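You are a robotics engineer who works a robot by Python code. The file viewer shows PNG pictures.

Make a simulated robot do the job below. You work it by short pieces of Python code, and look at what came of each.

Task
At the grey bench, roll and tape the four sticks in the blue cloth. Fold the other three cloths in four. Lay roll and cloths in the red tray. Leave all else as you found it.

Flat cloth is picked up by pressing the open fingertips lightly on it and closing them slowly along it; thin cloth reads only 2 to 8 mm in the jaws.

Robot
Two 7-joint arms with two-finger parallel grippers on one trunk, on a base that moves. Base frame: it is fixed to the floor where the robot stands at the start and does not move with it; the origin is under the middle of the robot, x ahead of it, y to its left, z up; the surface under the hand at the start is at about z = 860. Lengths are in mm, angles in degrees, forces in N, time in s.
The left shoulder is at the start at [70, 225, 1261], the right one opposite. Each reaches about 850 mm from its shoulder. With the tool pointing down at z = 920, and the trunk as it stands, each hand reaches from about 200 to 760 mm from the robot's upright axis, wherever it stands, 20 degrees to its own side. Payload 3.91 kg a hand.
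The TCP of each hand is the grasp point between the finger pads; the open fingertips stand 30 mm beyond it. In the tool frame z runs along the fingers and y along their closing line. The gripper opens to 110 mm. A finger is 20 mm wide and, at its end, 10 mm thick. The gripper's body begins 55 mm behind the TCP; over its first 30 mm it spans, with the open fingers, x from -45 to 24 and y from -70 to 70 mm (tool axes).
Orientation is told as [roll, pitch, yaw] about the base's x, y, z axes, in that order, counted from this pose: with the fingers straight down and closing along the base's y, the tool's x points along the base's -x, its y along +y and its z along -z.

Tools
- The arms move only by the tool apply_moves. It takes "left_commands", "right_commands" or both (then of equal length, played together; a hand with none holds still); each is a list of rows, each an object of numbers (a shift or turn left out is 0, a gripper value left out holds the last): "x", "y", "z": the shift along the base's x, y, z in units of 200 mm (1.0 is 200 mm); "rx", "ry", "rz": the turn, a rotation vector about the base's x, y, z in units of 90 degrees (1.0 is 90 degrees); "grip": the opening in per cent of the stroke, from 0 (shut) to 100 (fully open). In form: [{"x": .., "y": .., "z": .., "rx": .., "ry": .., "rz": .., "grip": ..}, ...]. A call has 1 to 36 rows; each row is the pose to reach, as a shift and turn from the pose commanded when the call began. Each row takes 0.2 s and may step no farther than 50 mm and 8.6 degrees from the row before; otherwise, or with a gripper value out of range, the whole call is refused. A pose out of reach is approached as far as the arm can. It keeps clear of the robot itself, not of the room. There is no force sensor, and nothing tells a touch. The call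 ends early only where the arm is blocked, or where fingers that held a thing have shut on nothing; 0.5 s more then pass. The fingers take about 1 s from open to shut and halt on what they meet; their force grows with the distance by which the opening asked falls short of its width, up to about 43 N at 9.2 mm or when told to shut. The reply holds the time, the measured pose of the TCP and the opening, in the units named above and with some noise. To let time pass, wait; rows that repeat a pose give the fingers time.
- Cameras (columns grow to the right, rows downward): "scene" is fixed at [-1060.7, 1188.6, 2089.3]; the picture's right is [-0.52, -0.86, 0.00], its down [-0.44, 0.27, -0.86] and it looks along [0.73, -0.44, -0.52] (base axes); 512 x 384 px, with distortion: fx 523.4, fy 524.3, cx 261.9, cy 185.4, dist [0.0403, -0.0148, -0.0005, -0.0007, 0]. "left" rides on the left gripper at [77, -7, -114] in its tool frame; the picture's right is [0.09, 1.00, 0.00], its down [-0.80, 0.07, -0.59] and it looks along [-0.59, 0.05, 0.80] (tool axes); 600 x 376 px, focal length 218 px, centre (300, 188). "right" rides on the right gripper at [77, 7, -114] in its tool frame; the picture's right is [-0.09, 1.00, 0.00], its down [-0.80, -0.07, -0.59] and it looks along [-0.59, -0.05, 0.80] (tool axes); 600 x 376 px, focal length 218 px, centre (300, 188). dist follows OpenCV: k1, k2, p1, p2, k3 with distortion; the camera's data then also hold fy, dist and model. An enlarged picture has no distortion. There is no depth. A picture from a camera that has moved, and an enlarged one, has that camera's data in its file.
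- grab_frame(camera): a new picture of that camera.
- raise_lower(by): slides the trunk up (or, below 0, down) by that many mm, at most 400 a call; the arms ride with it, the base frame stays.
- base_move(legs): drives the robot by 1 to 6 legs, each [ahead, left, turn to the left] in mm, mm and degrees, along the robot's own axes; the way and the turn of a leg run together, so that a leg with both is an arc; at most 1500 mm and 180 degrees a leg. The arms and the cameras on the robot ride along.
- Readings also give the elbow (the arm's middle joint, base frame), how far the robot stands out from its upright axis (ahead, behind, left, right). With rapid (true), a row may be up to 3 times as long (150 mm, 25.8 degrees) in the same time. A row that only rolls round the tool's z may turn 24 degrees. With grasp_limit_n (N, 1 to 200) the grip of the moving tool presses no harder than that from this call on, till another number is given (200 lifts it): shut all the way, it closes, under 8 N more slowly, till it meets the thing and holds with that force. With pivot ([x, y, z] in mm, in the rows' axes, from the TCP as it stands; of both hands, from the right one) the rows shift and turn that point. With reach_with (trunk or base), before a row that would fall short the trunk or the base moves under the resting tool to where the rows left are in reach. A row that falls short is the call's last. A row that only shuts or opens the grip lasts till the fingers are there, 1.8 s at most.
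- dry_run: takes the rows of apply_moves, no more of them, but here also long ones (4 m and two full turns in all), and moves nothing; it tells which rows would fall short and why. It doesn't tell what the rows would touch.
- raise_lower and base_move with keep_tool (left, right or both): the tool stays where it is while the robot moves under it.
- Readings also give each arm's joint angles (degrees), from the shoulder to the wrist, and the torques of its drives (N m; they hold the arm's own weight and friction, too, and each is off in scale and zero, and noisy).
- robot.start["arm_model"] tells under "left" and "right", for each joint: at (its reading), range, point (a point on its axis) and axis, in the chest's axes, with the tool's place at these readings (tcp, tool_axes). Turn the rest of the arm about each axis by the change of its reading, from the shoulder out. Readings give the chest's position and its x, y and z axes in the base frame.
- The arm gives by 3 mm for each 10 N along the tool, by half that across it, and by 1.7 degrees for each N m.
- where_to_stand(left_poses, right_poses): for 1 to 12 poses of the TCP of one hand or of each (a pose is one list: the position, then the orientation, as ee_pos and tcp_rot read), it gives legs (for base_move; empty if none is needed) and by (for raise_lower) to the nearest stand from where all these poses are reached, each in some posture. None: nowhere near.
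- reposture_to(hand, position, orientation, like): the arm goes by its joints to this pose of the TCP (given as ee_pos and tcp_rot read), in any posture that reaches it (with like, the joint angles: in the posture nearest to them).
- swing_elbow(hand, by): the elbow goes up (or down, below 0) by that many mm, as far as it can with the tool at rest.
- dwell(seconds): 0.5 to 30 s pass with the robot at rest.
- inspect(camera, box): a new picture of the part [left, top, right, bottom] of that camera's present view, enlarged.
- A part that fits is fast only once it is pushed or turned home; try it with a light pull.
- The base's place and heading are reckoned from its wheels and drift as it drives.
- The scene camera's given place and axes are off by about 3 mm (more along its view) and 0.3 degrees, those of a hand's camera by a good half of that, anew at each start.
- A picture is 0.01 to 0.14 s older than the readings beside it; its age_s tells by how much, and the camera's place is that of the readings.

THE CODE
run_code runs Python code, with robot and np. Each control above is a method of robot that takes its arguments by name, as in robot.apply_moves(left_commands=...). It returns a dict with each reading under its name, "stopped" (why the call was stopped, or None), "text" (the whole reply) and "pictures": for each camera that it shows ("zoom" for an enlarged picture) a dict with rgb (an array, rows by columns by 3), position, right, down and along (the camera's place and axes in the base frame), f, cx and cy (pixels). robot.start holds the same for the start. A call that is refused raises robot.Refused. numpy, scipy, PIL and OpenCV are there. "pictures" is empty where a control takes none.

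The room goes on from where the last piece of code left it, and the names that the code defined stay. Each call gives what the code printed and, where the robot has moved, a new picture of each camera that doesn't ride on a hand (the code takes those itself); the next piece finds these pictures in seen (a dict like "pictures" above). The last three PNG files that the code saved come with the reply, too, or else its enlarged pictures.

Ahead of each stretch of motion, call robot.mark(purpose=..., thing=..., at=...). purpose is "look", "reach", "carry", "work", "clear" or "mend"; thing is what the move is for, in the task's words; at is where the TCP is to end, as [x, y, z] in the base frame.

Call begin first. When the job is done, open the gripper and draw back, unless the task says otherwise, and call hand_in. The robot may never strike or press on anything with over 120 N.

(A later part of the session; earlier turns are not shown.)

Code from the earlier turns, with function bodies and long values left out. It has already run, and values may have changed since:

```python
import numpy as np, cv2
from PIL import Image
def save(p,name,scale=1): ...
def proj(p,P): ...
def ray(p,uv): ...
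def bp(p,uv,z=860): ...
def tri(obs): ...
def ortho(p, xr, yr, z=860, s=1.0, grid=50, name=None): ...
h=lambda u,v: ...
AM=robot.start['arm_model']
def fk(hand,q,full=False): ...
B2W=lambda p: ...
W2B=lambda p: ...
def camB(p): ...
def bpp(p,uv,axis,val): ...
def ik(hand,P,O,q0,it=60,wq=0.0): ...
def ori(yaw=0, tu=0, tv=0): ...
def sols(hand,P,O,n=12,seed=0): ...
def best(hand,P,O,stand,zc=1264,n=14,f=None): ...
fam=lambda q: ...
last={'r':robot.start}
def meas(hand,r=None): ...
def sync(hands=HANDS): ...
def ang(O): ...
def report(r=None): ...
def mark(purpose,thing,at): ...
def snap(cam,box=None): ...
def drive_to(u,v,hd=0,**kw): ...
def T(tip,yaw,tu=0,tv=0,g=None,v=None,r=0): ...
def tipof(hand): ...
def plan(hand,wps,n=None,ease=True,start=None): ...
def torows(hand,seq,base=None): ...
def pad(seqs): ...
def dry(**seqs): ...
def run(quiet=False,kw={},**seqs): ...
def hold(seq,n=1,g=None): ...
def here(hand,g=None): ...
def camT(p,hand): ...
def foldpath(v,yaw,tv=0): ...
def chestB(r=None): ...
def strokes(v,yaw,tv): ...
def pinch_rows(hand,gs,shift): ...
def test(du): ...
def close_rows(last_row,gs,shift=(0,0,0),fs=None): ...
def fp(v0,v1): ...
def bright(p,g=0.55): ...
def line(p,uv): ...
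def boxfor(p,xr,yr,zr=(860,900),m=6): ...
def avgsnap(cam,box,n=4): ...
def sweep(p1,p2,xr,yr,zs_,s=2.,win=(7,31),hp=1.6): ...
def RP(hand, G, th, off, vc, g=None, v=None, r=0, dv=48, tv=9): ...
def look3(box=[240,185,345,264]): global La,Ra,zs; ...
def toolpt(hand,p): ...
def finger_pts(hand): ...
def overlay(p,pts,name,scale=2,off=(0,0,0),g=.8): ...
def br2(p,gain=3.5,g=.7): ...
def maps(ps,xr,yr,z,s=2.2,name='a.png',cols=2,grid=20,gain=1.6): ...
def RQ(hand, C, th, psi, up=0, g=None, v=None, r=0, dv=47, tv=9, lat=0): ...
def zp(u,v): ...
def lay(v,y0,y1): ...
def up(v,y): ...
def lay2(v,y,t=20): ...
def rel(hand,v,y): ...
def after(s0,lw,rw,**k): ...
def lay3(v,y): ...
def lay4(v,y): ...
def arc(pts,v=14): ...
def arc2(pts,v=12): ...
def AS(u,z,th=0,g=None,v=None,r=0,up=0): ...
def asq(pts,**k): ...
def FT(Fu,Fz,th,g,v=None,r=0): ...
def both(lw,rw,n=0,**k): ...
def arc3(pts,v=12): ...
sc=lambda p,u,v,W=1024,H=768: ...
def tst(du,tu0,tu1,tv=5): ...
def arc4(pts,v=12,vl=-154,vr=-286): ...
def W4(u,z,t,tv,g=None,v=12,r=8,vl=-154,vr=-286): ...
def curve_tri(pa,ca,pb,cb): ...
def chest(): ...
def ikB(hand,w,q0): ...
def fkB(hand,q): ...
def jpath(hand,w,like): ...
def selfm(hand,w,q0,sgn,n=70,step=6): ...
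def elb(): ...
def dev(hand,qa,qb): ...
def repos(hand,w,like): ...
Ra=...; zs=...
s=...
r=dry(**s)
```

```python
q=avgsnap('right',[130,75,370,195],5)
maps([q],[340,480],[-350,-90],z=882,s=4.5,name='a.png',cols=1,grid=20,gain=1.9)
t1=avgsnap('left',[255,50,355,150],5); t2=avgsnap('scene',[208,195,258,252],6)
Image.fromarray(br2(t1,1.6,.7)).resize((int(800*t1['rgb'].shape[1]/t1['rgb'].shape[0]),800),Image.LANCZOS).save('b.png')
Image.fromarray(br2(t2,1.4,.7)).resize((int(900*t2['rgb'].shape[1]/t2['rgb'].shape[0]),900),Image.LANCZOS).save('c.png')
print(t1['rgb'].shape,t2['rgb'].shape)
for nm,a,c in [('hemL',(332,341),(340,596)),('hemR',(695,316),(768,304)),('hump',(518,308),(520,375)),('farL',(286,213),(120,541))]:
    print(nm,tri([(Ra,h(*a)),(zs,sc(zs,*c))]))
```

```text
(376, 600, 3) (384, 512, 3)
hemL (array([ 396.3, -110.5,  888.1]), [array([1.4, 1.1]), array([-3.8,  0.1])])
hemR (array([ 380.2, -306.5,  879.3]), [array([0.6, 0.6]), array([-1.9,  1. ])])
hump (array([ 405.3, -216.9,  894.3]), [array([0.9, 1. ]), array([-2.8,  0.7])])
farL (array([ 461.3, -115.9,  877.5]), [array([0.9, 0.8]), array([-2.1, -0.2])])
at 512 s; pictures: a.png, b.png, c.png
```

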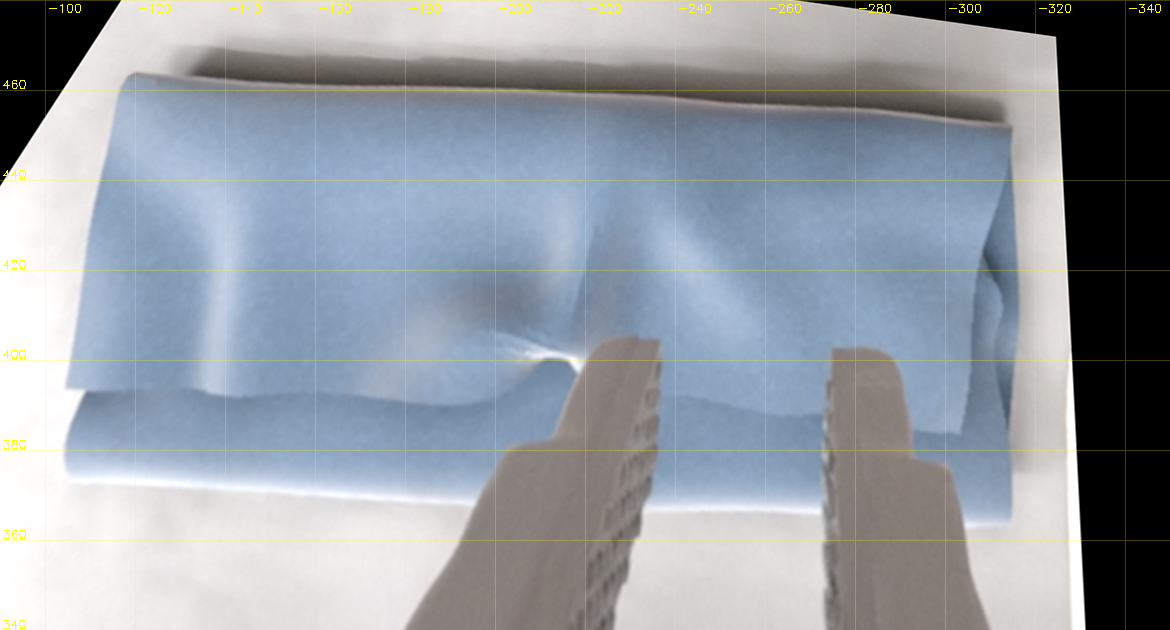

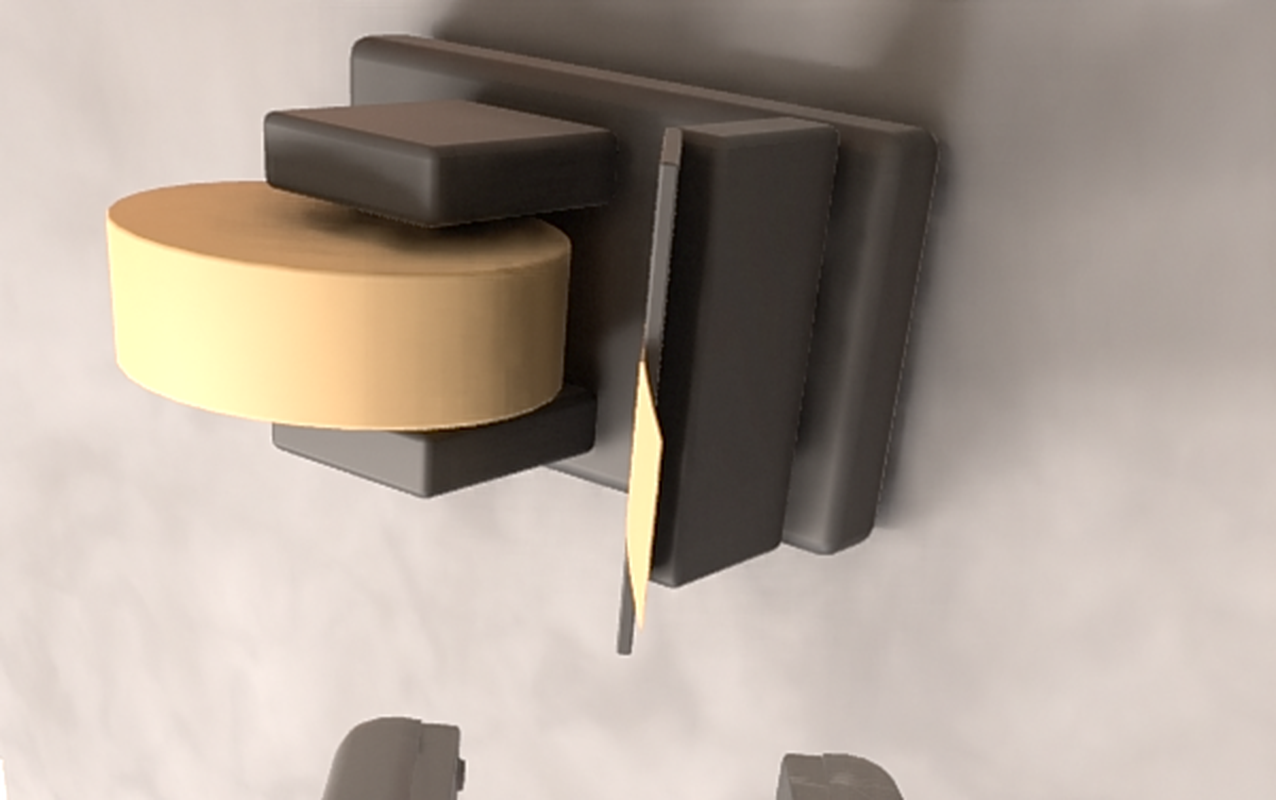

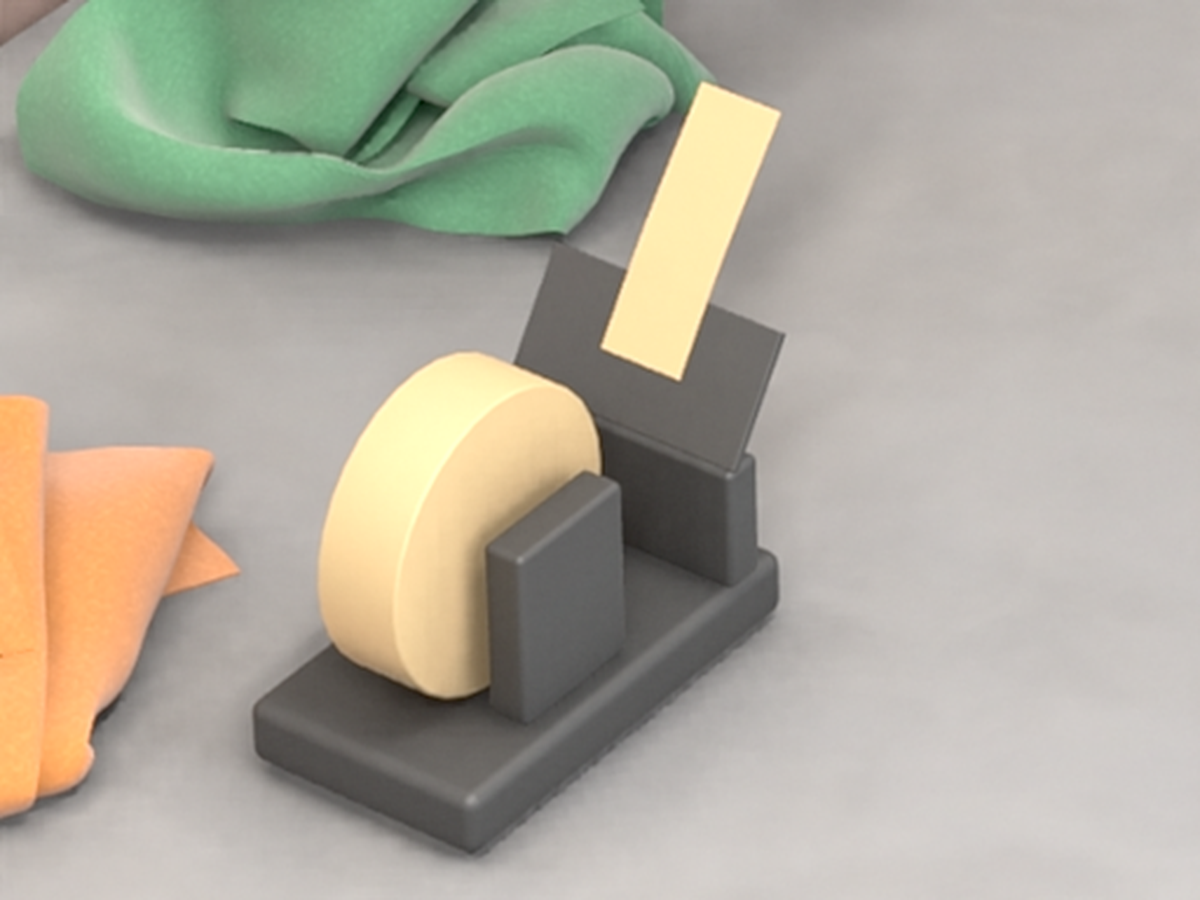

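```python
cs={}
for nm,a,c in [('topfar',(662,440),(702,82)),('topnear',(641,628),(781,111)),('botfar',(641,360),(601,347)),('botnear',(627,530),(681,380))]:
    X,res=tri([(t1,sc(t1,*a,W=1276,H=800)),(t2,sc(t2,*c,W=1200,H=900))]); cs[nm]=X; print(nm,X,res)
top=(cs['topfar']+cs['topnear'])/2; bot=(cs['botfar']+cs['botnear'])/2; d=(top-bot); print(top,bot,np.linalg.norm(d),d/np.linalg.norm(d))
# in the left tool frame
P,O=meas('left'); print('tool frame: top',O.T@(top-P),'bot',O.T@(bot-P))
for th in (50,60,68):
    s=plan('left',[T([500,-20,1020],-135,25,-15,g=0,r=30),T([430,-213,930],-93,th,0,g=0),T([412,-213,900],-93,th,0,g=0)])
    sr=plan('right',[T([380,-300,940],177,-10,-20,g=12)])
    print(th); r=dry(left=s,right=sr)
```

```text
topfar [572.9 154.4 986.4] [array([1. , 2.6]), array([-1.4,  0. ])]
topnear [549.4 154.3 986.4] [array([1.6, 4. ]), array([-2.2,  0.1])]
botfar [568.3 198.5 933.3] [array([-3.5, -7.7]), array([4.2, 0.7])]
botnear [543.  198.3 933.5] [array([-4. , -8.9]), array([5.3, 0.5])]
[561.1 154.3 986.4] [555.6 198.4 933.4] 69.11833092979818 [ 0.1 -0.6  0.8]
tool frame: top [ 5.4  6.6 97.8] bot [ -0.1   4.5 166.6]
50
14 rows: left hand would fall short: row 11, 12, 13, 14 (row 11: joint 3, 5 at its end (1 is at the shoulder); short by 6.0 mm and 1.0 degrees; the last pose is in reach with the trunk moved by -50.0 mm; with reach_with the robot looks for a place from which the rows are in reach)
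60
14 rows: left hand would fall short: row 9, 10, 11, 12, 13, 14 (row 9: joint 3, 5 at its end (1 is at the shoulder); short by 11.0 mm and 3.0 degrees; the last pose is in reach with the trunk moved by -400.0 mm; with reach_with the robot looks for a place from which the rows are in reach)
68
15 rows: left hand would fall short: row 9, 10, 11, 12, 13, 14, 15 (row 9: joint 3, 5 at its end (1 is at the shoulder); short by 20.0 mm and 5.0 degrees; the last pose is in reach with the trunk moved by -150.0 mm; with reach_with the robot looks for a place from which the rows are in reach)
at 512 s; pictures: scene
```

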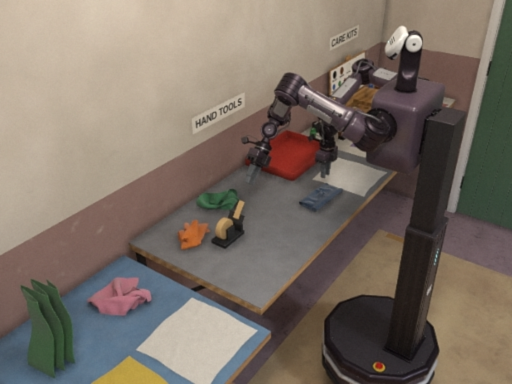

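```python
def tB(du,dz,th):
    s=plan('left',[T([500+du,-20,1020+dz],-225,-22,-20,g=0,r=30),T([400+du,-200,945+dz],-273,-th+8,0,g=0),T([374+du,-213,895+dz],-273,-th,0,g=0)])
    sr=plan('right',[T([430+du,-330,960+dz],177,10,-25,g=12)])
    seqs,n=pad(dict(left=s,right=sr)); r=robot.dry_run(**{k+'_commands':torows(k,v) for k,v in seqs.items()}); print(du,dz,th,n,r['text'][:230])
    q=np.array(last['r']['left_joint angles'])
    for P,O,g in s: q,e=ikB('left',dict(P=P,O=O),q)
    print('   ',q.round(),round(e,3))
for du,dz,th in [(0,0,45),(0,0,55),(0,0,65),(80,0,55),(80,0,65),(140,0,65),(140,0,72)]: tB(du,dz,th)
```

```text
0 0 45 15 left hand would fall short: row 13, 14, 15 (row 13: the arm would meet the robot's body; short by 9.0 mm and 2.0 degrees; another posture of the arm reaches the last pose; with reach_with the robot looks for a place from which the
    [  87.  -23. -137.  114.  -84.  -48.  -32.] 0.095
0 0 55 15 left hand would fall short: row 12, 13, 14, 15 (row 12: the arm would meet the robot's body; short by 27.0 mm and 7.0 degrees; another posture of the arm reaches the last pose; with reach_with the robot looks for a place from whic
    [  84.  -23. -141.  112.  -84.  -55.  -31.] 0.238
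0 0 65 15 left hand would fall short: row 11, 12, 13, 14, 15 (row 11: the arm would meet the robot's body; short by 31.0 mm and 8.0 degrees; another posture of the arm reaches the last pose; with reach_with the robot looks for a place from 
    [  81.  -23. -145.  109.  -84.  -62.  -32.] 0.377
80 0 55 15 left hand would fall short: row 14, 15 (row 14: the arm would meet the robot's body; short by 9.0 mm and 1.0 degrees; another posture of the arm reaches the last pose; with reach_with the robot looks for a place from which the row
    [  85.  -23. -143.  103.  -84.  -55.  -35.] 0.057
80 0 65 15 left hand would fall short: row 13, 14, 15 (row 13: the arm would meet the robot's body; short by 29.0 mm and 8.0 degrees; another posture of the arm reaches the last pose; with reach_with the robot looks for a place from which th
    [  82.  -23. -146.  100.  -84.  -62.  -34.] 0.192
140 0 65 15 left hand would fall short: row 14, 15 (row 14: the arm would meet the robot's body; short by 5.0 mm and 1.0 degrees; another posture of the arm reaches the last pose; with reach_with the robot looks for a place from which the row
    [  81.  -23. -147.   91.  -84.  -62.  -38.] 0.049
140 0 72 16 left hand would fall short: row 14, 15, 16 (row 14: the arm would meet the robot's body; short by 5.0 mm and 1.0 degrees; another posture of the arm reaches the last pose; with reach_with the robot looks for a place from which the
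    [  79.  -23. -147.   87.  -84.  -65.  -40.] 0.152
at 512 s; pictures: scene
```

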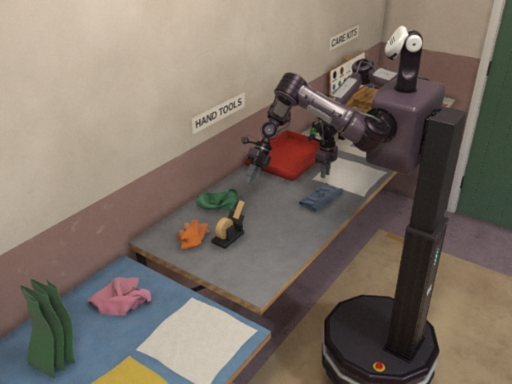

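```python
rng=np.random.default_rng(0)
def bestq(hand,w,sh=(0,0,0),seeds=None):
    rg=np.array(AM[hand]['range']); w2=dict(P=w['P']-np.array(sh),O=w['O']); best=None
    for q0 in seeds or ([90,25,-115,110,-60,-10,0],[70,30,-100,110,-40,-60,-90],[90,10,-120,70,-60,50,60]):
        q,e=ikB(hand,w2,q0)
        if e>3e-3: continue
        for sg in (1,-1):
            for qq,el in selfm(hand,w2,q,sg,n=25,step=7):
                m=np.minimum(qq-rg[:,0],rg[:,1]-qq).min()
                if el[2]>1150 and (best is None or m>best[0]): best=(round(m),qq.round(),(el+sh).round())
        if best: break
    return best
for sh in [(0,0,0),(0,0,-100),(30,0,-100),(0,-170,0),(0,-170,-100),(-60,-170,0),(-100,0,0),(-100,-100,0)]:
    print(sh)
    for nm,w in [('F50',T([412,-213,897],-93,50)),('F60',T([412,-213,897],-93,60)),('B55',T([374,-213,895],-273,-55)),('B68',T([374,-213,895],-273,-68))]:
        print('   ',nm,bestq('left',w,sh))
```

```text
(0, 0, 0)
    F50 None
    F60 None
    B55 (12, array([  62.,   10., -132.,  116.,   -7., -103., -135.]), array([ 384.,   48., 1182.]))
    B68 (2, array([  62.,   -0., -141.,  108.,   -9., -113., -123.]), array([ 384.,   -4., 1178.]))
(0, 0, -100)
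    F50 (10, array([  98.,  -11., -137.,   63.,  -74.,   76.,   55.]), array([ 418.,  -61., 1260.]))
    F60 None
    B55 (4, array([  62.,   19., -119.,  131.,   -7., -111., -149.]), array([ 379.,   88., 1090.]))
    B68 (11, array([-55.,  -4., -51., 124.,  39.,   8.,  57.]), array([-112.,  -25., 1053.]))
(30, 0, -100)
    F50 (15, array([ 100.,   -4., -132.,   76.,  -65.,   69.,   69.]), array([ 452.,  -28., 1272.]))
    F60 (2, array([ 100.,  -11., -145.,   69.,  -51.,   87.,   72.]), array([ 447.,  -62., 1266.]))
    B55 (9, array([-57.,  -4., -59., 130.,  51.,  -2.,  49.]), array([ -87.,  -30., 1061.]))
    B68 (10, array([-56.,   1., -56., 124.,  45.,  12.,  60.]), array([ -86.,    2., 1055.]))
(0, -170, 0)
    F50 (4, array([  86.,    6., -143.,   60.,  -80.,   61.,   34.]), array([ 424., -141., 1294.]))
    F60 None
    B55 (9, array([  64.,   32., -135.,  125.,  -72., -106.,  -74.]), array([ 355.,  -12., 1206.]))
    B68 (12, array([-54.,  22., -27., 120.,  35.,   5.,  93.]), array([ -90.,  -57., 1152.]))
(0, -170, -100)
    F50 (4, array([ 103.,   11., -143.,   78.,  -79.,   66.,   39.]), array([ 420., -117., 1283.]))
    F60 None
    B55 None
    B68 (6, array([-28.,  51., -68., 138.,  75., -11.,  92.]), array([  39.,   62., 1051.]))
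(-60, -170, 0)
    F50 None
    F60 None
    B55 (5, array([  76.,   22., -141.,  120.,  -79.,  -93.,  -58.]), array([ 337.,  -59., 1248.]))
    B68 (4, array([  69.,   24., -143.,  115.,  -64., -110.,  -71.]), array([ 322.,  -52., 1217.]))
(-100, 0, 0)
    F50 None
    F60 None
    B55 (26, array([  65.,   17., -121.,  108.,  -24.,  -89., -129.]), array([ 288.,   79., 1201.]))
    B68 (15, array([  67.,    6., -131.,  102.,  -32., -100., -111.]), array([ 297.,   26., 1201.]))
(-100, -100, 0)
    F50 None
    F60 None
    B55 (14, array([  77.,   17., -133.,  114.,  -65.,  -84.,  -76.]), array([ 308.,  -20., 1255.]))
    B68 (13, array([  69.,   16., -134.,  108.,  -61., -102.,  -79.]), array([ 294.,  -20., 1213.]))
at 512 s; pictures: none, as the robot has not moved
```

```python
mark('reach','tape',[558,126,1026])
dT=np.array([0,-np.sin(np.radians(39)),np.cos(np.radians(39))]); topT=np.array([558,155.5,987.5])
s=both([T(topT+14*dT,-180,0,-39,g=24,v=14)],[T([398,-209,915],177,0,0,g=46,v=24,r=10),T([396,-208,881],177,0,0,g=46,v=10)])
r=dry(**s)
if 'every row' in r['text']:
    run(**s)
    t3=avgsnap('left',[255,80,355,165],4); Ra=snap('right'); zs=snap('scene',[292,170,352,215]); t4=avgsnap('scene',[215,180,265,232],4)
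    Image.fromarray(br2(t3,1.6,.7)).resize((1200,752),Image.LANCZOS).save('a.png')
    Image.fromarray(br2(t4,1.4,.7)).resize((1024,768),Image.LANCZOS).save('b.png')
    Image.fromarray(bright(zs,.8)).resize((1024,768),Image.LANCZOS).save('c.png')
```

```text
7 rows: every row is in reach
t 513.9 stopped None
left [ 557.8  127.5 1022. ] [-179.9    0.   -38.8] err [-0.2 -0.4  0.3] w 24.1 q [ 112.   20. -147.   91.  -77.    3.  -28.]
right [ 395.8 -207.4  910.7] [177.1   0.2  -0. ] err [-0.2  0.6 -0.3] w 44.5 q [  84.    9. -115.  102.  -66.  -12.    5.]
stand [  58.  -215.5] -0.1 chest z 1335.0
at 514 s; pictures: scene, a.png, b.png, c.png
```

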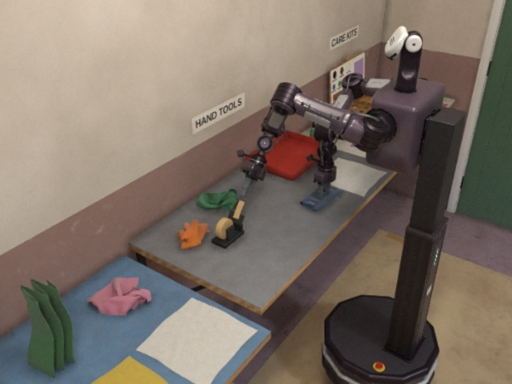

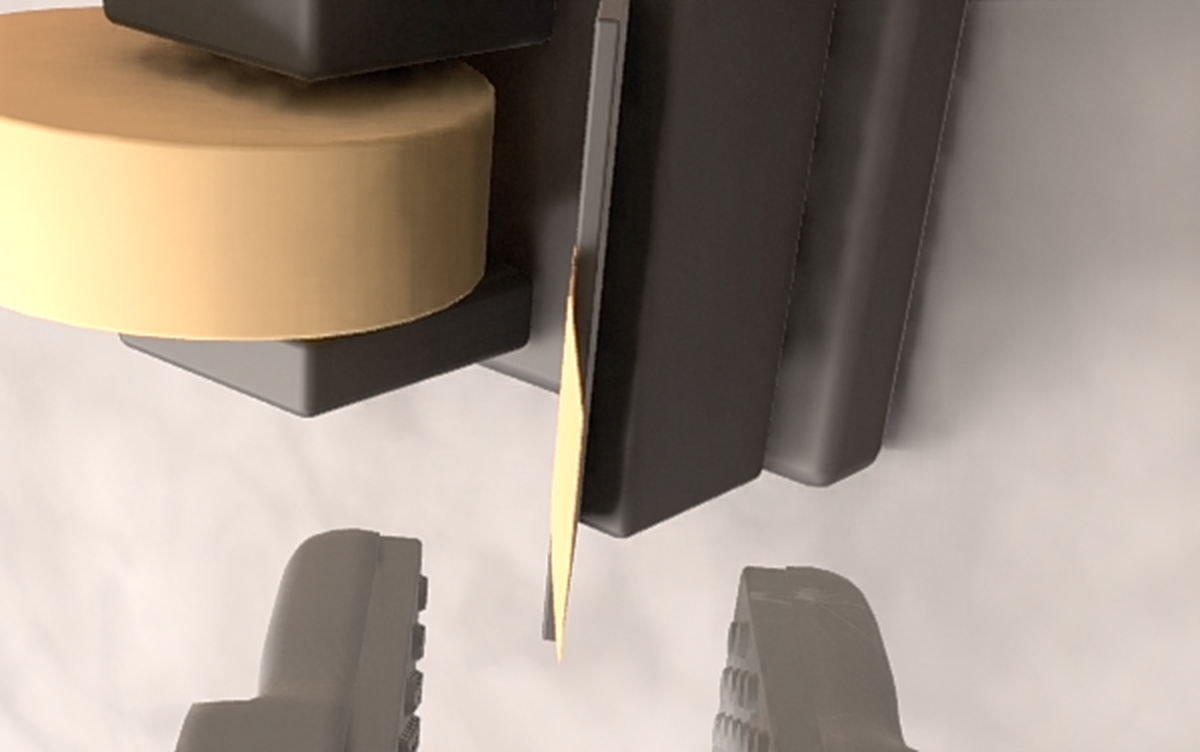

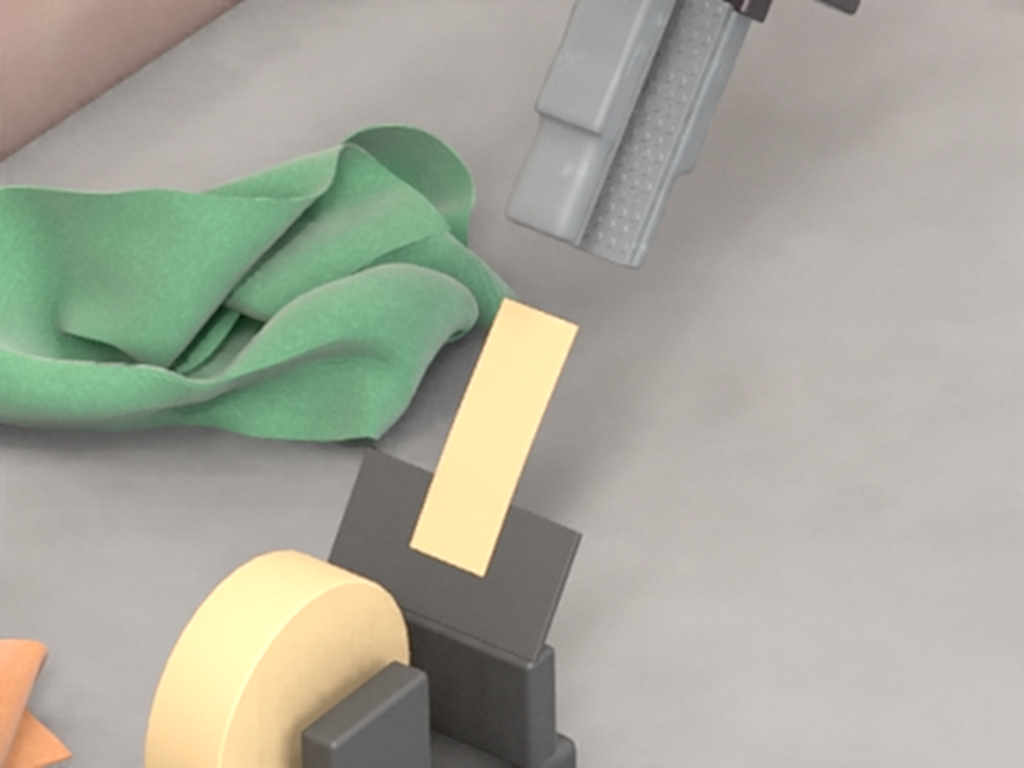

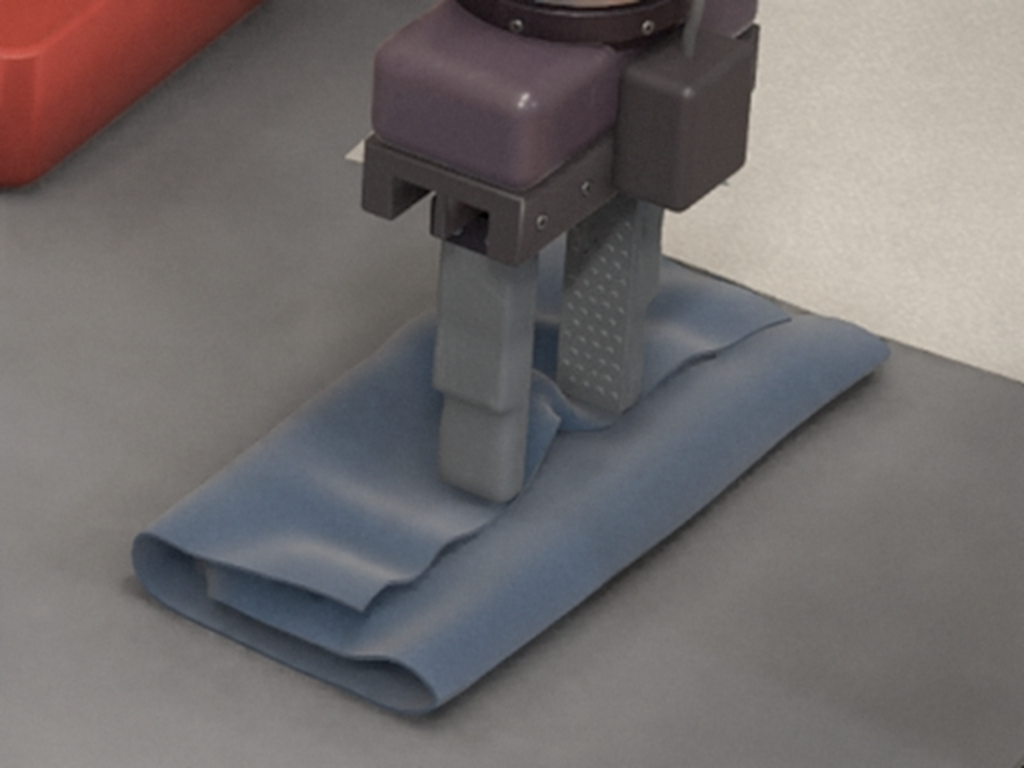

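```python
for nm,a1,a3,c in [('topfar',(662,440),(583,415),(504,298)),('topnear',(641,628),(559,662),(578,326)),('botfar',(641,360),(574,247),(410,546))]:
    o=[(t1,sc(t1,*a1,W=1276,H=800)),(t3,sc(t3,*a3,W=1200,H=752)),(t4,sc(t4,*c))]
    X,res=tri(o); X2,r2=tri(o[:2]); P,O=meas('left'); print(nm,X,res,'hand only',X2,'tool',O.T@(X-P),O.T@(X2-P))
```

```text
topfar [573.2 154.6 986.3] [array([0.6, 1.4]), array([1.3, 3.6]), array([-2.1,  0. ])] hand only [572.8 156.3 984.3] tool [15.5  1.2 44.8] [15.1  1.1 47.4]
topnear [549.5 154.6 986.2] [array([1.2, 3. ]), array([1.1, 3.1]), array([-3. ,  0.2])] hand only [550.7 154.3 987.3] tool [-8.2  1.3 44.9] [-7.1  0.9 43.9]
botfar [568.1 198.  933.1] [array([-2.2, -7. ]), array([-2.3, -2. ]), array([5. , 0.8])] hand only [560.8 211.2 913.8] tool [ 10.4   0.7 113.5] [  3.1   2.5 136.8]
at 514 s; pictures: none, as the robot has not moved
```

```python
mark('reach','tape',[561,147,996])
topT=np.array([561.3,154.7,986.3]); GT=topT-18*dT
s=both([T(GT,-180,0,-39,g=20,v=9)],[T([396,-208,877.3],177,0,0,g=46,v=6)])
s['left']=s['left']+close_rows(s['left'][-1],[13,0])
run(**s)
t3=avgsnap('left',[255,80,355,165],2); Ra=snap('right'); zs=snap('scene',[292,170,352,215]); t4=avgsnap('scene',[215,190,265,242],2)
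Image.fromarray(br2(t3,1.6,.7)).resize((1200,752),Image.LANCZOS).save('a.png')
Image.fromarray(br2(t4,1.4,.7)).resize((1024,768),Image.LANCZOS).save('b.png')
Image.fromarray(bright(zs,.8)).resize((1024,768),Image.LANCZOS).save('c.png')
```

```text
t 516.7 stopped None
left [561.6 146.8 995.1] [-179.8    0.1  -38.8] err [ 0.3 -0.4 -0.5] w 1.5 q [ 107.   22. -146.   87.  -75.   -0.  -30.]
right [ 396.7 -207.9  907.8] [177.1   0.2   0.1] err [0.7 0.1 0.5] w 44.5 q [  83.    9. -115.  102.  -66.  -12.    5.]
stand [  58.  -215.5] -0.1 chest z 1335.0
at 517 s; pictures: scene, a.png, b.png, c.png
```

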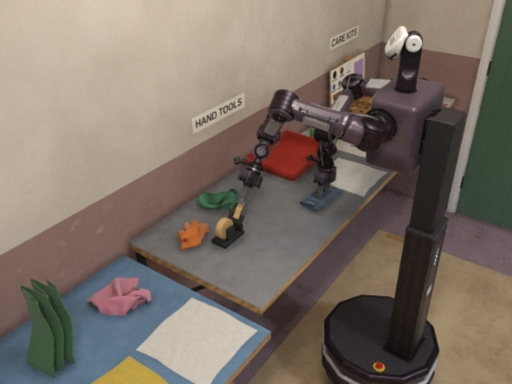

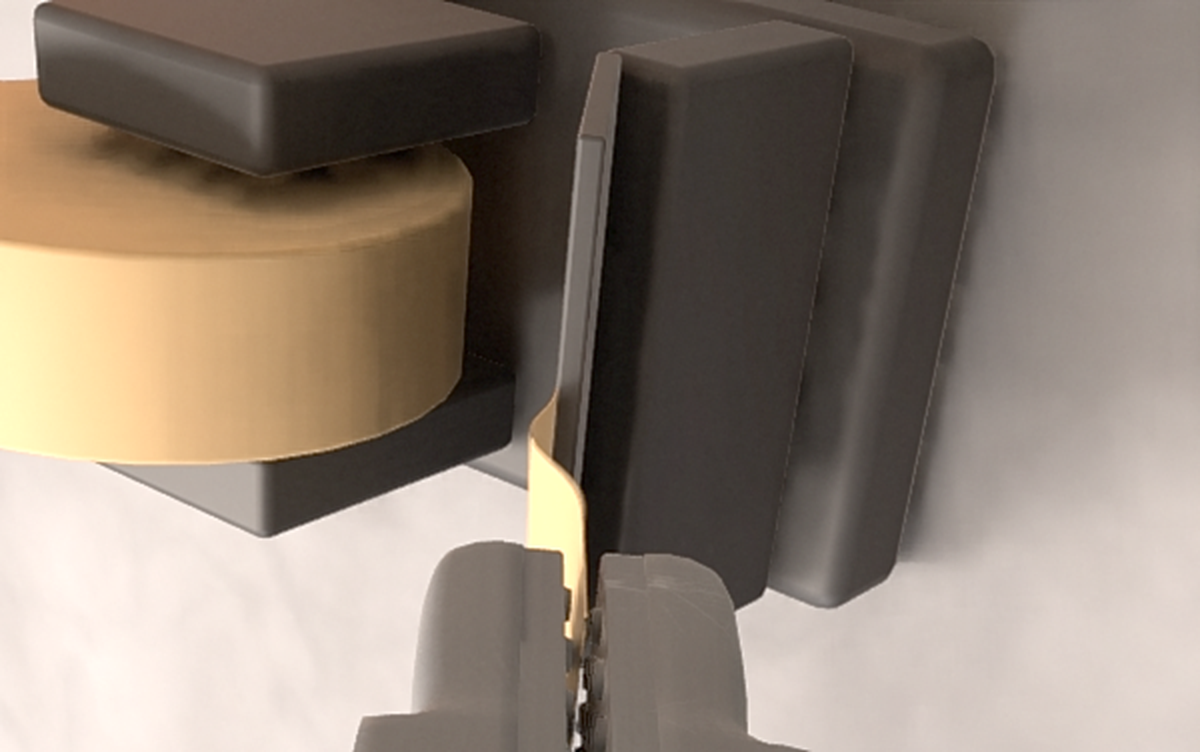

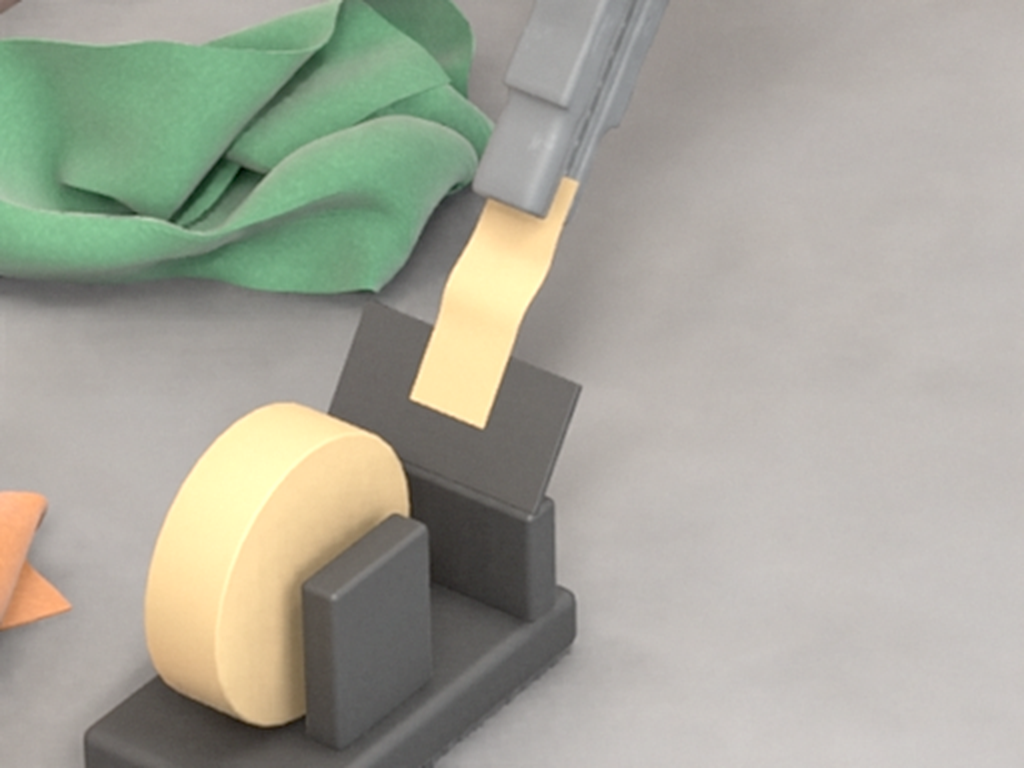

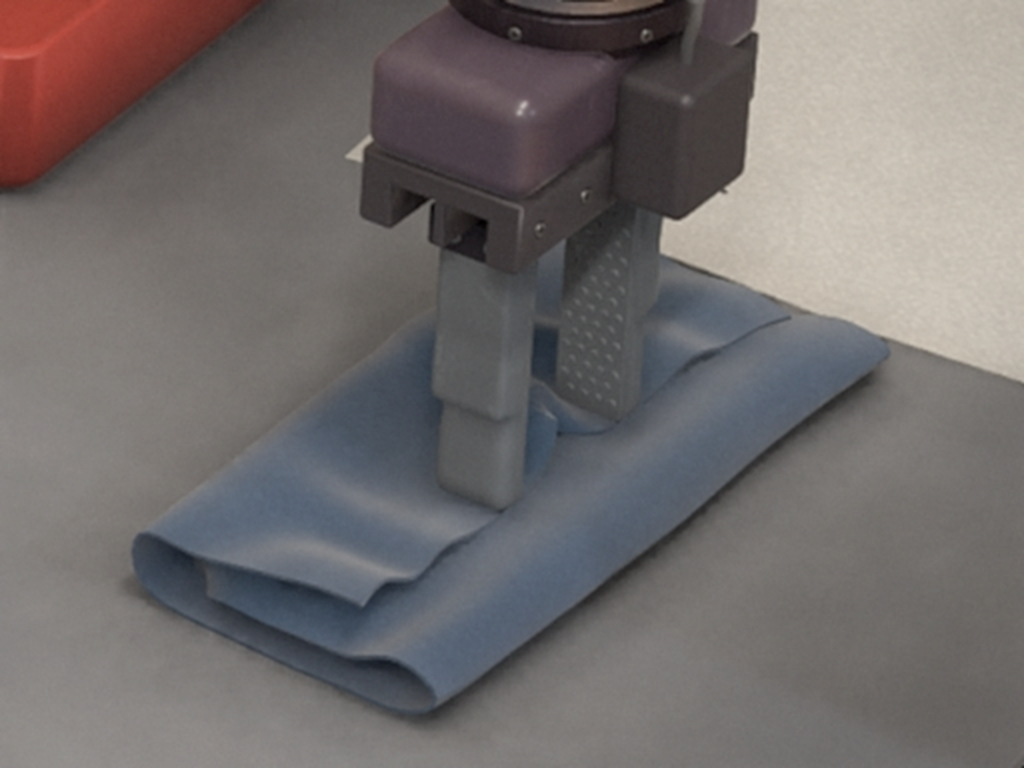

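```python
mark('work','tape',[561,210,1050])
sl=plan('left',[T([561,181,983],-180,0,-24,v=8,r=5),T([561,198,982],-180,0,-10,v=8,r=5),T([561,213,988],-180,0,-3,v=8,r=5),T([561,210,1020],-180,0,-3,v=12)])
sr=plan('right',[T([396,-208,876.6],177,0,0,g=46,v=6)]); sr=sr+close_rows(sr[-1],[50,54,58,62])
r=dry(left=sl,right=sr)
if 'every row' in r['text']:
    run(left=sl,right=sr)
    t3=avgsnap('left',[255,80,355,165],2); Ra=snap('right'); zs=snap('scene',[292,170,352,215]); t4=avgsnap('scene',[205,190,265,252],2)
    Image.fromarray(br2(t3,1.6,.7)).resize((1200,752),Image.LANCZOS).save('a.png')
    Image.fromarray(br2(t4,1.4,.7)).resize((1024,768),Image.LANCZOS).save('b.png')
    Image.fromarray(bright(zs,.8)).resize((1024,768),Image.LANCZOS).save('c.png')
```

```text
13 rows: every row is in reach
t 520.2 stopped None
left [ 561.1  208.1 1049.6] [179.9   0.1  -2.9] err [ 0.1 -0.3 -0.4] w 1.5 q [ 115.   58. -131.   85.  -73.   12.  -65.]
right [ 396.3 -207.5  907.2] [177.    0.1  -0.1] err [0.3 0.5 0.6] w 61.9 q [  83.    9. -115.  102.  -65.  -12.    5.]
stand [  58.  -215.5] -0.1 chest z 1334.3
at 520 s; pictures: scene, a.png, b.png, c.png
```

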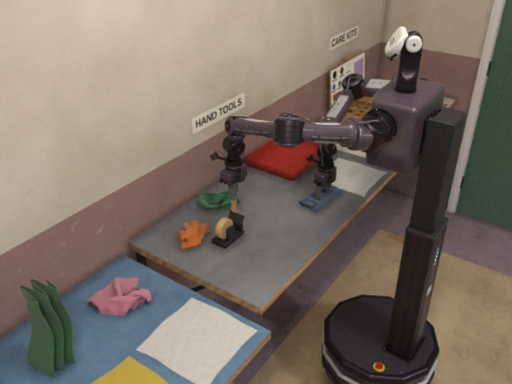

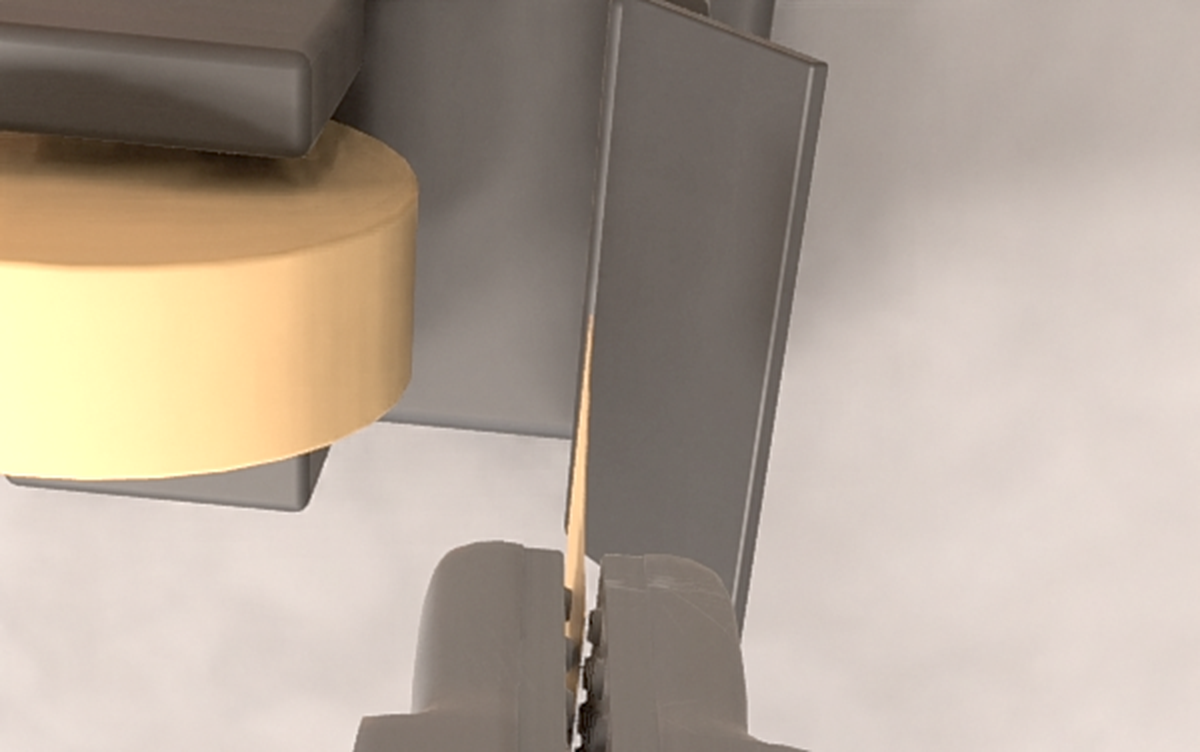

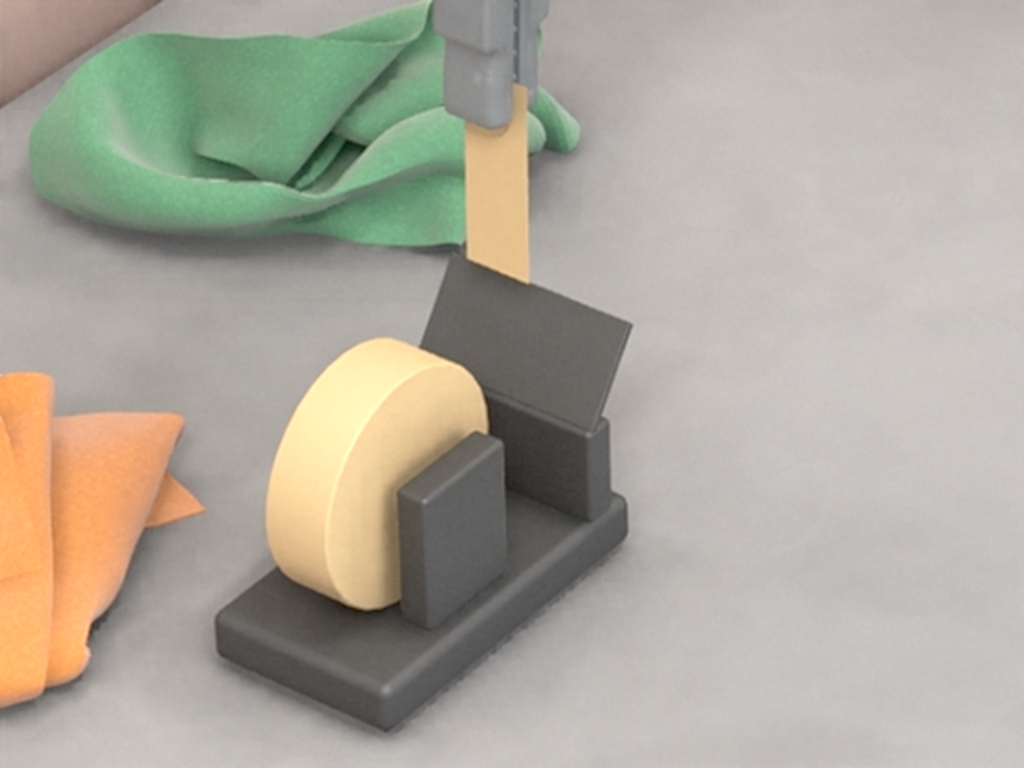

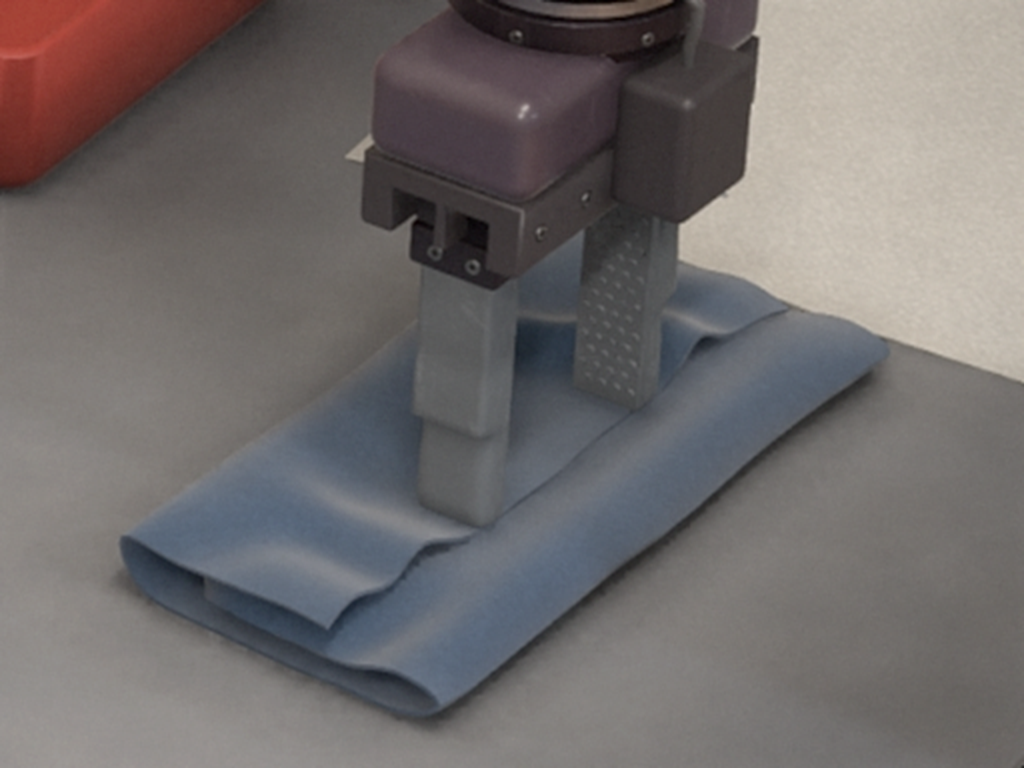

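```python
def pathB(th,via):
    return plan('left',via+[T([352,-208,925],-273,-th+5,0,g=0,v=30,r=15),T([372,-208,890],-273,-th,0,g=0,v=12)])
vias=[[T([520,150,1040],-215,-10,0,g=0,r=30),T([420,-40,990],-273,-35,10,g=0,r=30)],
      [T([530,190,1040],-273,-10,5,g=0,r=30),T([420,-40,990],-273,-40,15,g=0,r=30)],
      [T([450,20,1010],-200,-30,15,g=0,r=30),T([385,-130,960],-250,-48,15,g=0,r=30)]]
sr=plan('right',[T([397,-208,878.5],177,15,0,g=62)])
for via in vias:
    for th in (50,56):
        s=pathB(th,via); r=dry(left=s,right=sr)
```

```text
24 rows: left hand would fall short: row 13, 14, 15, 16, 17 (row 13: joint 4 at its end (1 is at the shoulder); short by 17.0 mm and 5.0 degrees; another posture of the arm reaches the last pose; with reach_with the robot looks for a place from which the rows are in reach)
24 rows: left hand would fall short: row 13, 14, 15, 16, 17, 18 (row 13: joint 4 at its end (1 is at the shoulder); short by 20.0 mm and 6.0 degrees; another posture of the arm reaches the last pose; with reach_with the robot looks for a place from which the rows are in reach)
29 rows: left hand would fall short: row 18, 19, 20, 21, 22, 23 (row 18: joint 4 at its end (1 is at the shoulder); short by 15.0 mm and 2.0 degrees; another posture of the arm reaches the last pose; with reach_with the robot looks for a place from which the rows are in reach)
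29 rows: left hand would fall short: row 18, 19, 20, 21, 22, 23, 24, 25, 26, 27 (row 18: joint 4 at its end (1 is at the shoulder); short by 17.0 mm and 2.0 degrees; another posture of the arm reaches the last pose; with reach_with the robot looks for a place from which the rows are in reach)
20 rows: left hand would fall short: row 8, 9, 10, 11, 12, 13, 14, 15, 16, 17, 18 (row 8: joint 4 at its end (1 is at the shoulder); short by 13.0 mm and 4.0 degrees; another posture of the arm reaches the last pose; with reach_with the robot looks for a place from which the rows are in reach)
20 rows: left hand would fall short: row 8, 9, 10, 11, 12, 13, 14, 15, 16, 17, 18, 19, 20 (row 8: joint 4 at its end (1 is at the shoulder); short by 13.0 mm and 4.0 degrees; another posture of the arm reaches the last pose; with reach_with the robot looks for a place from which the rows are in reach)
at 520 s; pictures: scene
```

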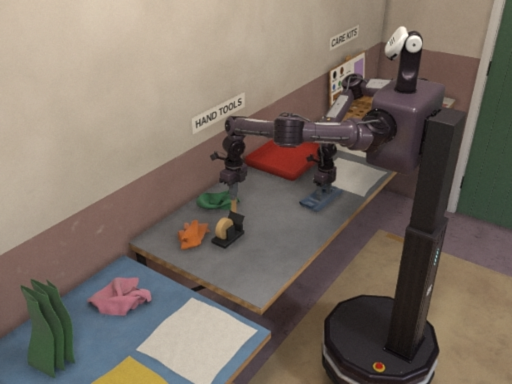

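```python
vias=[[T([540,130,1025],-225,-8,0,g=0,r=30),T([470,-60,975],-262,-25,8,g=0,r=40)],
      [T([545,150,1025],-245,-8,0,g=0,r=30),T([480,-50,965],-273,-28,10,g=0,r=40),T([400,-130,935],-273,-42,6,g=0,r=30)]]
for via in vias:
    for th in (52,58):
        s=pathB(th,via); r=dry(left=s,right=sr)
        q=np.array(last['r']['left_joint angles'])
        for P,O,g in s: q,e=ikB('left',dict(P=P,O=O),q)
        print('   ',q.round(),round(e,3),fkB('left',q)[2][3].round())
```

```text
22 rows: left hand would fall short: row 16, 17, 18, 19, 20, 21, 22 (row 16: the arm would meet the robot's body; short by 8.0 mm and 1.0 degrees; another posture of the arm reaches the last pose; with reach_with the robot looks for a place from which the rows are in reach)
    [  84.  -23. -140.  112.  -84.  -53.  -31.] 0.194 [ 394. -118. 1290.]
22 rows: left hand would fall short: row 16, 17, 18, 19, 20, 21, 22 (row 16: the arm would meet the robot's body; short by 21.0 mm and 3.0 degrees; another posture of the arm reaches the last pose; with reach_with the robot looks for a place from which the rows are in reach)
    [  83.  -23. -143.  111.  -84.  -58.  -31.] 0.279 [ 393. -117. 1281.]
24 rows: every row is in reach
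    [  49.   17. -114.  115.  -45. -103. -116.] 0.0 [ 341.   84. 1135.]
24 rows: every row is in reach
    [  51.   13. -119.  112.  -44. -108. -111.] 0.0 [ 349.   64. 1137.]
at 520 s; pictures: scene
```

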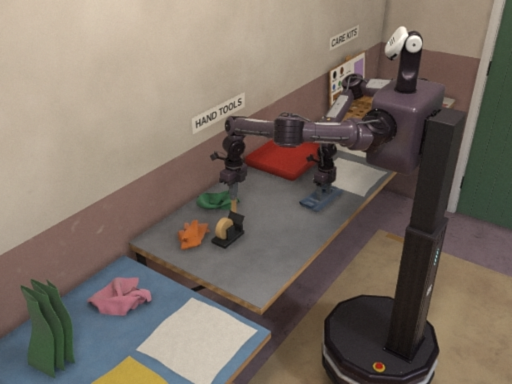

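```python
mark('carry','tape',[315,-208,952])
s=plan('left',[T([545,150,1030],-245,-8,0,g=0,r=30),T([480,-50,970],-273,-28,10,g=0,r=40),T([392,-128,942],-273,-41,7,g=0,r=25),T([338,-180,934],-273,-48,3,g=0,v=26,r=14),T([336,-208,931],-273,-50,0,g=0,v=20)])
s2=s+plan('left',[T([372,-208,892],-273,-58,0,g=0,v=12)],start=s[-1])
sr=plan('right',[T([395,-208,878.6],177,15,0,g=62)],n=4)
r=dry(left=s2,right=sr)
q=np.array(last['r']['left_joint angles'])
for i,(P,O,g) in enumerate(s2):
    q,e=ikB('left',dict(P=P,O=O),q)
    if i%3==0: print(q.round(),round(e,3),fkB('left',q)[2][3].round())
if 'every row' in r['text']:
    run(left=s,right=sr); look3([298,172,368,224])
```

```text
28 rows: every row is in reach
[ 115.   58. -131.   86.  -73.   12.  -69.] 0.0 [ 288.  257. 1394.]
[ 119.   60. -133.   93.  -70.    9.  -87.] 0.0 [ 275.  264. 1398.]
[ 122.   62. -134.  100.  -67.    7. -106.] 0.0 [ 264.  270. 1400.]
[ 123.   65. -135.  113.  -61.   -2. -118.] 0.0 [ 250.  278. 1394.]
[ 113.   60. -137.  130.  -43.  -25. -122.] 0.0 [ 279.  265. 1382.]
[  92.   41. -132.  138.  -38.  -63. -113.] 0.0 [ 362.  197. 1326.]
[  53.   33. -111.  133.  -45.  -98. -121.] 0.0 [ 331.  159. 1168.]
[  43.   21. -109.  124.  -40. -111. -127.] 0.0 [ 317.  101. 1117.]
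[  48.   18. -114.  118.  -42. -110. -119.] 0.0 [ 336.   85. 1129.]
[  51.   14. -120.  112.  -43. -108. -112.] 0.001 [ 350.   65. 1139.]
t 525.7 stopped None
left [ 313.4 -208.6  950.3] [ 87.3 -49.9   0.1] err [ 0.4 -0.6  0. ] w 1.5 q [  48.   19. -115.  124.  -30. -110. -131.]
right [ 403.  -208.2  908.3] [177.   15.   -0.1] err [ 0.3 -0.2  0.7] w 62.2 q [  82.    9. -113.   91.  -68.    7.   -5.]
stand [  58.  -215.5] -0.1 chest z 1334.0
at 526 s; pictures: scene, a.png, b.png, c.png
```

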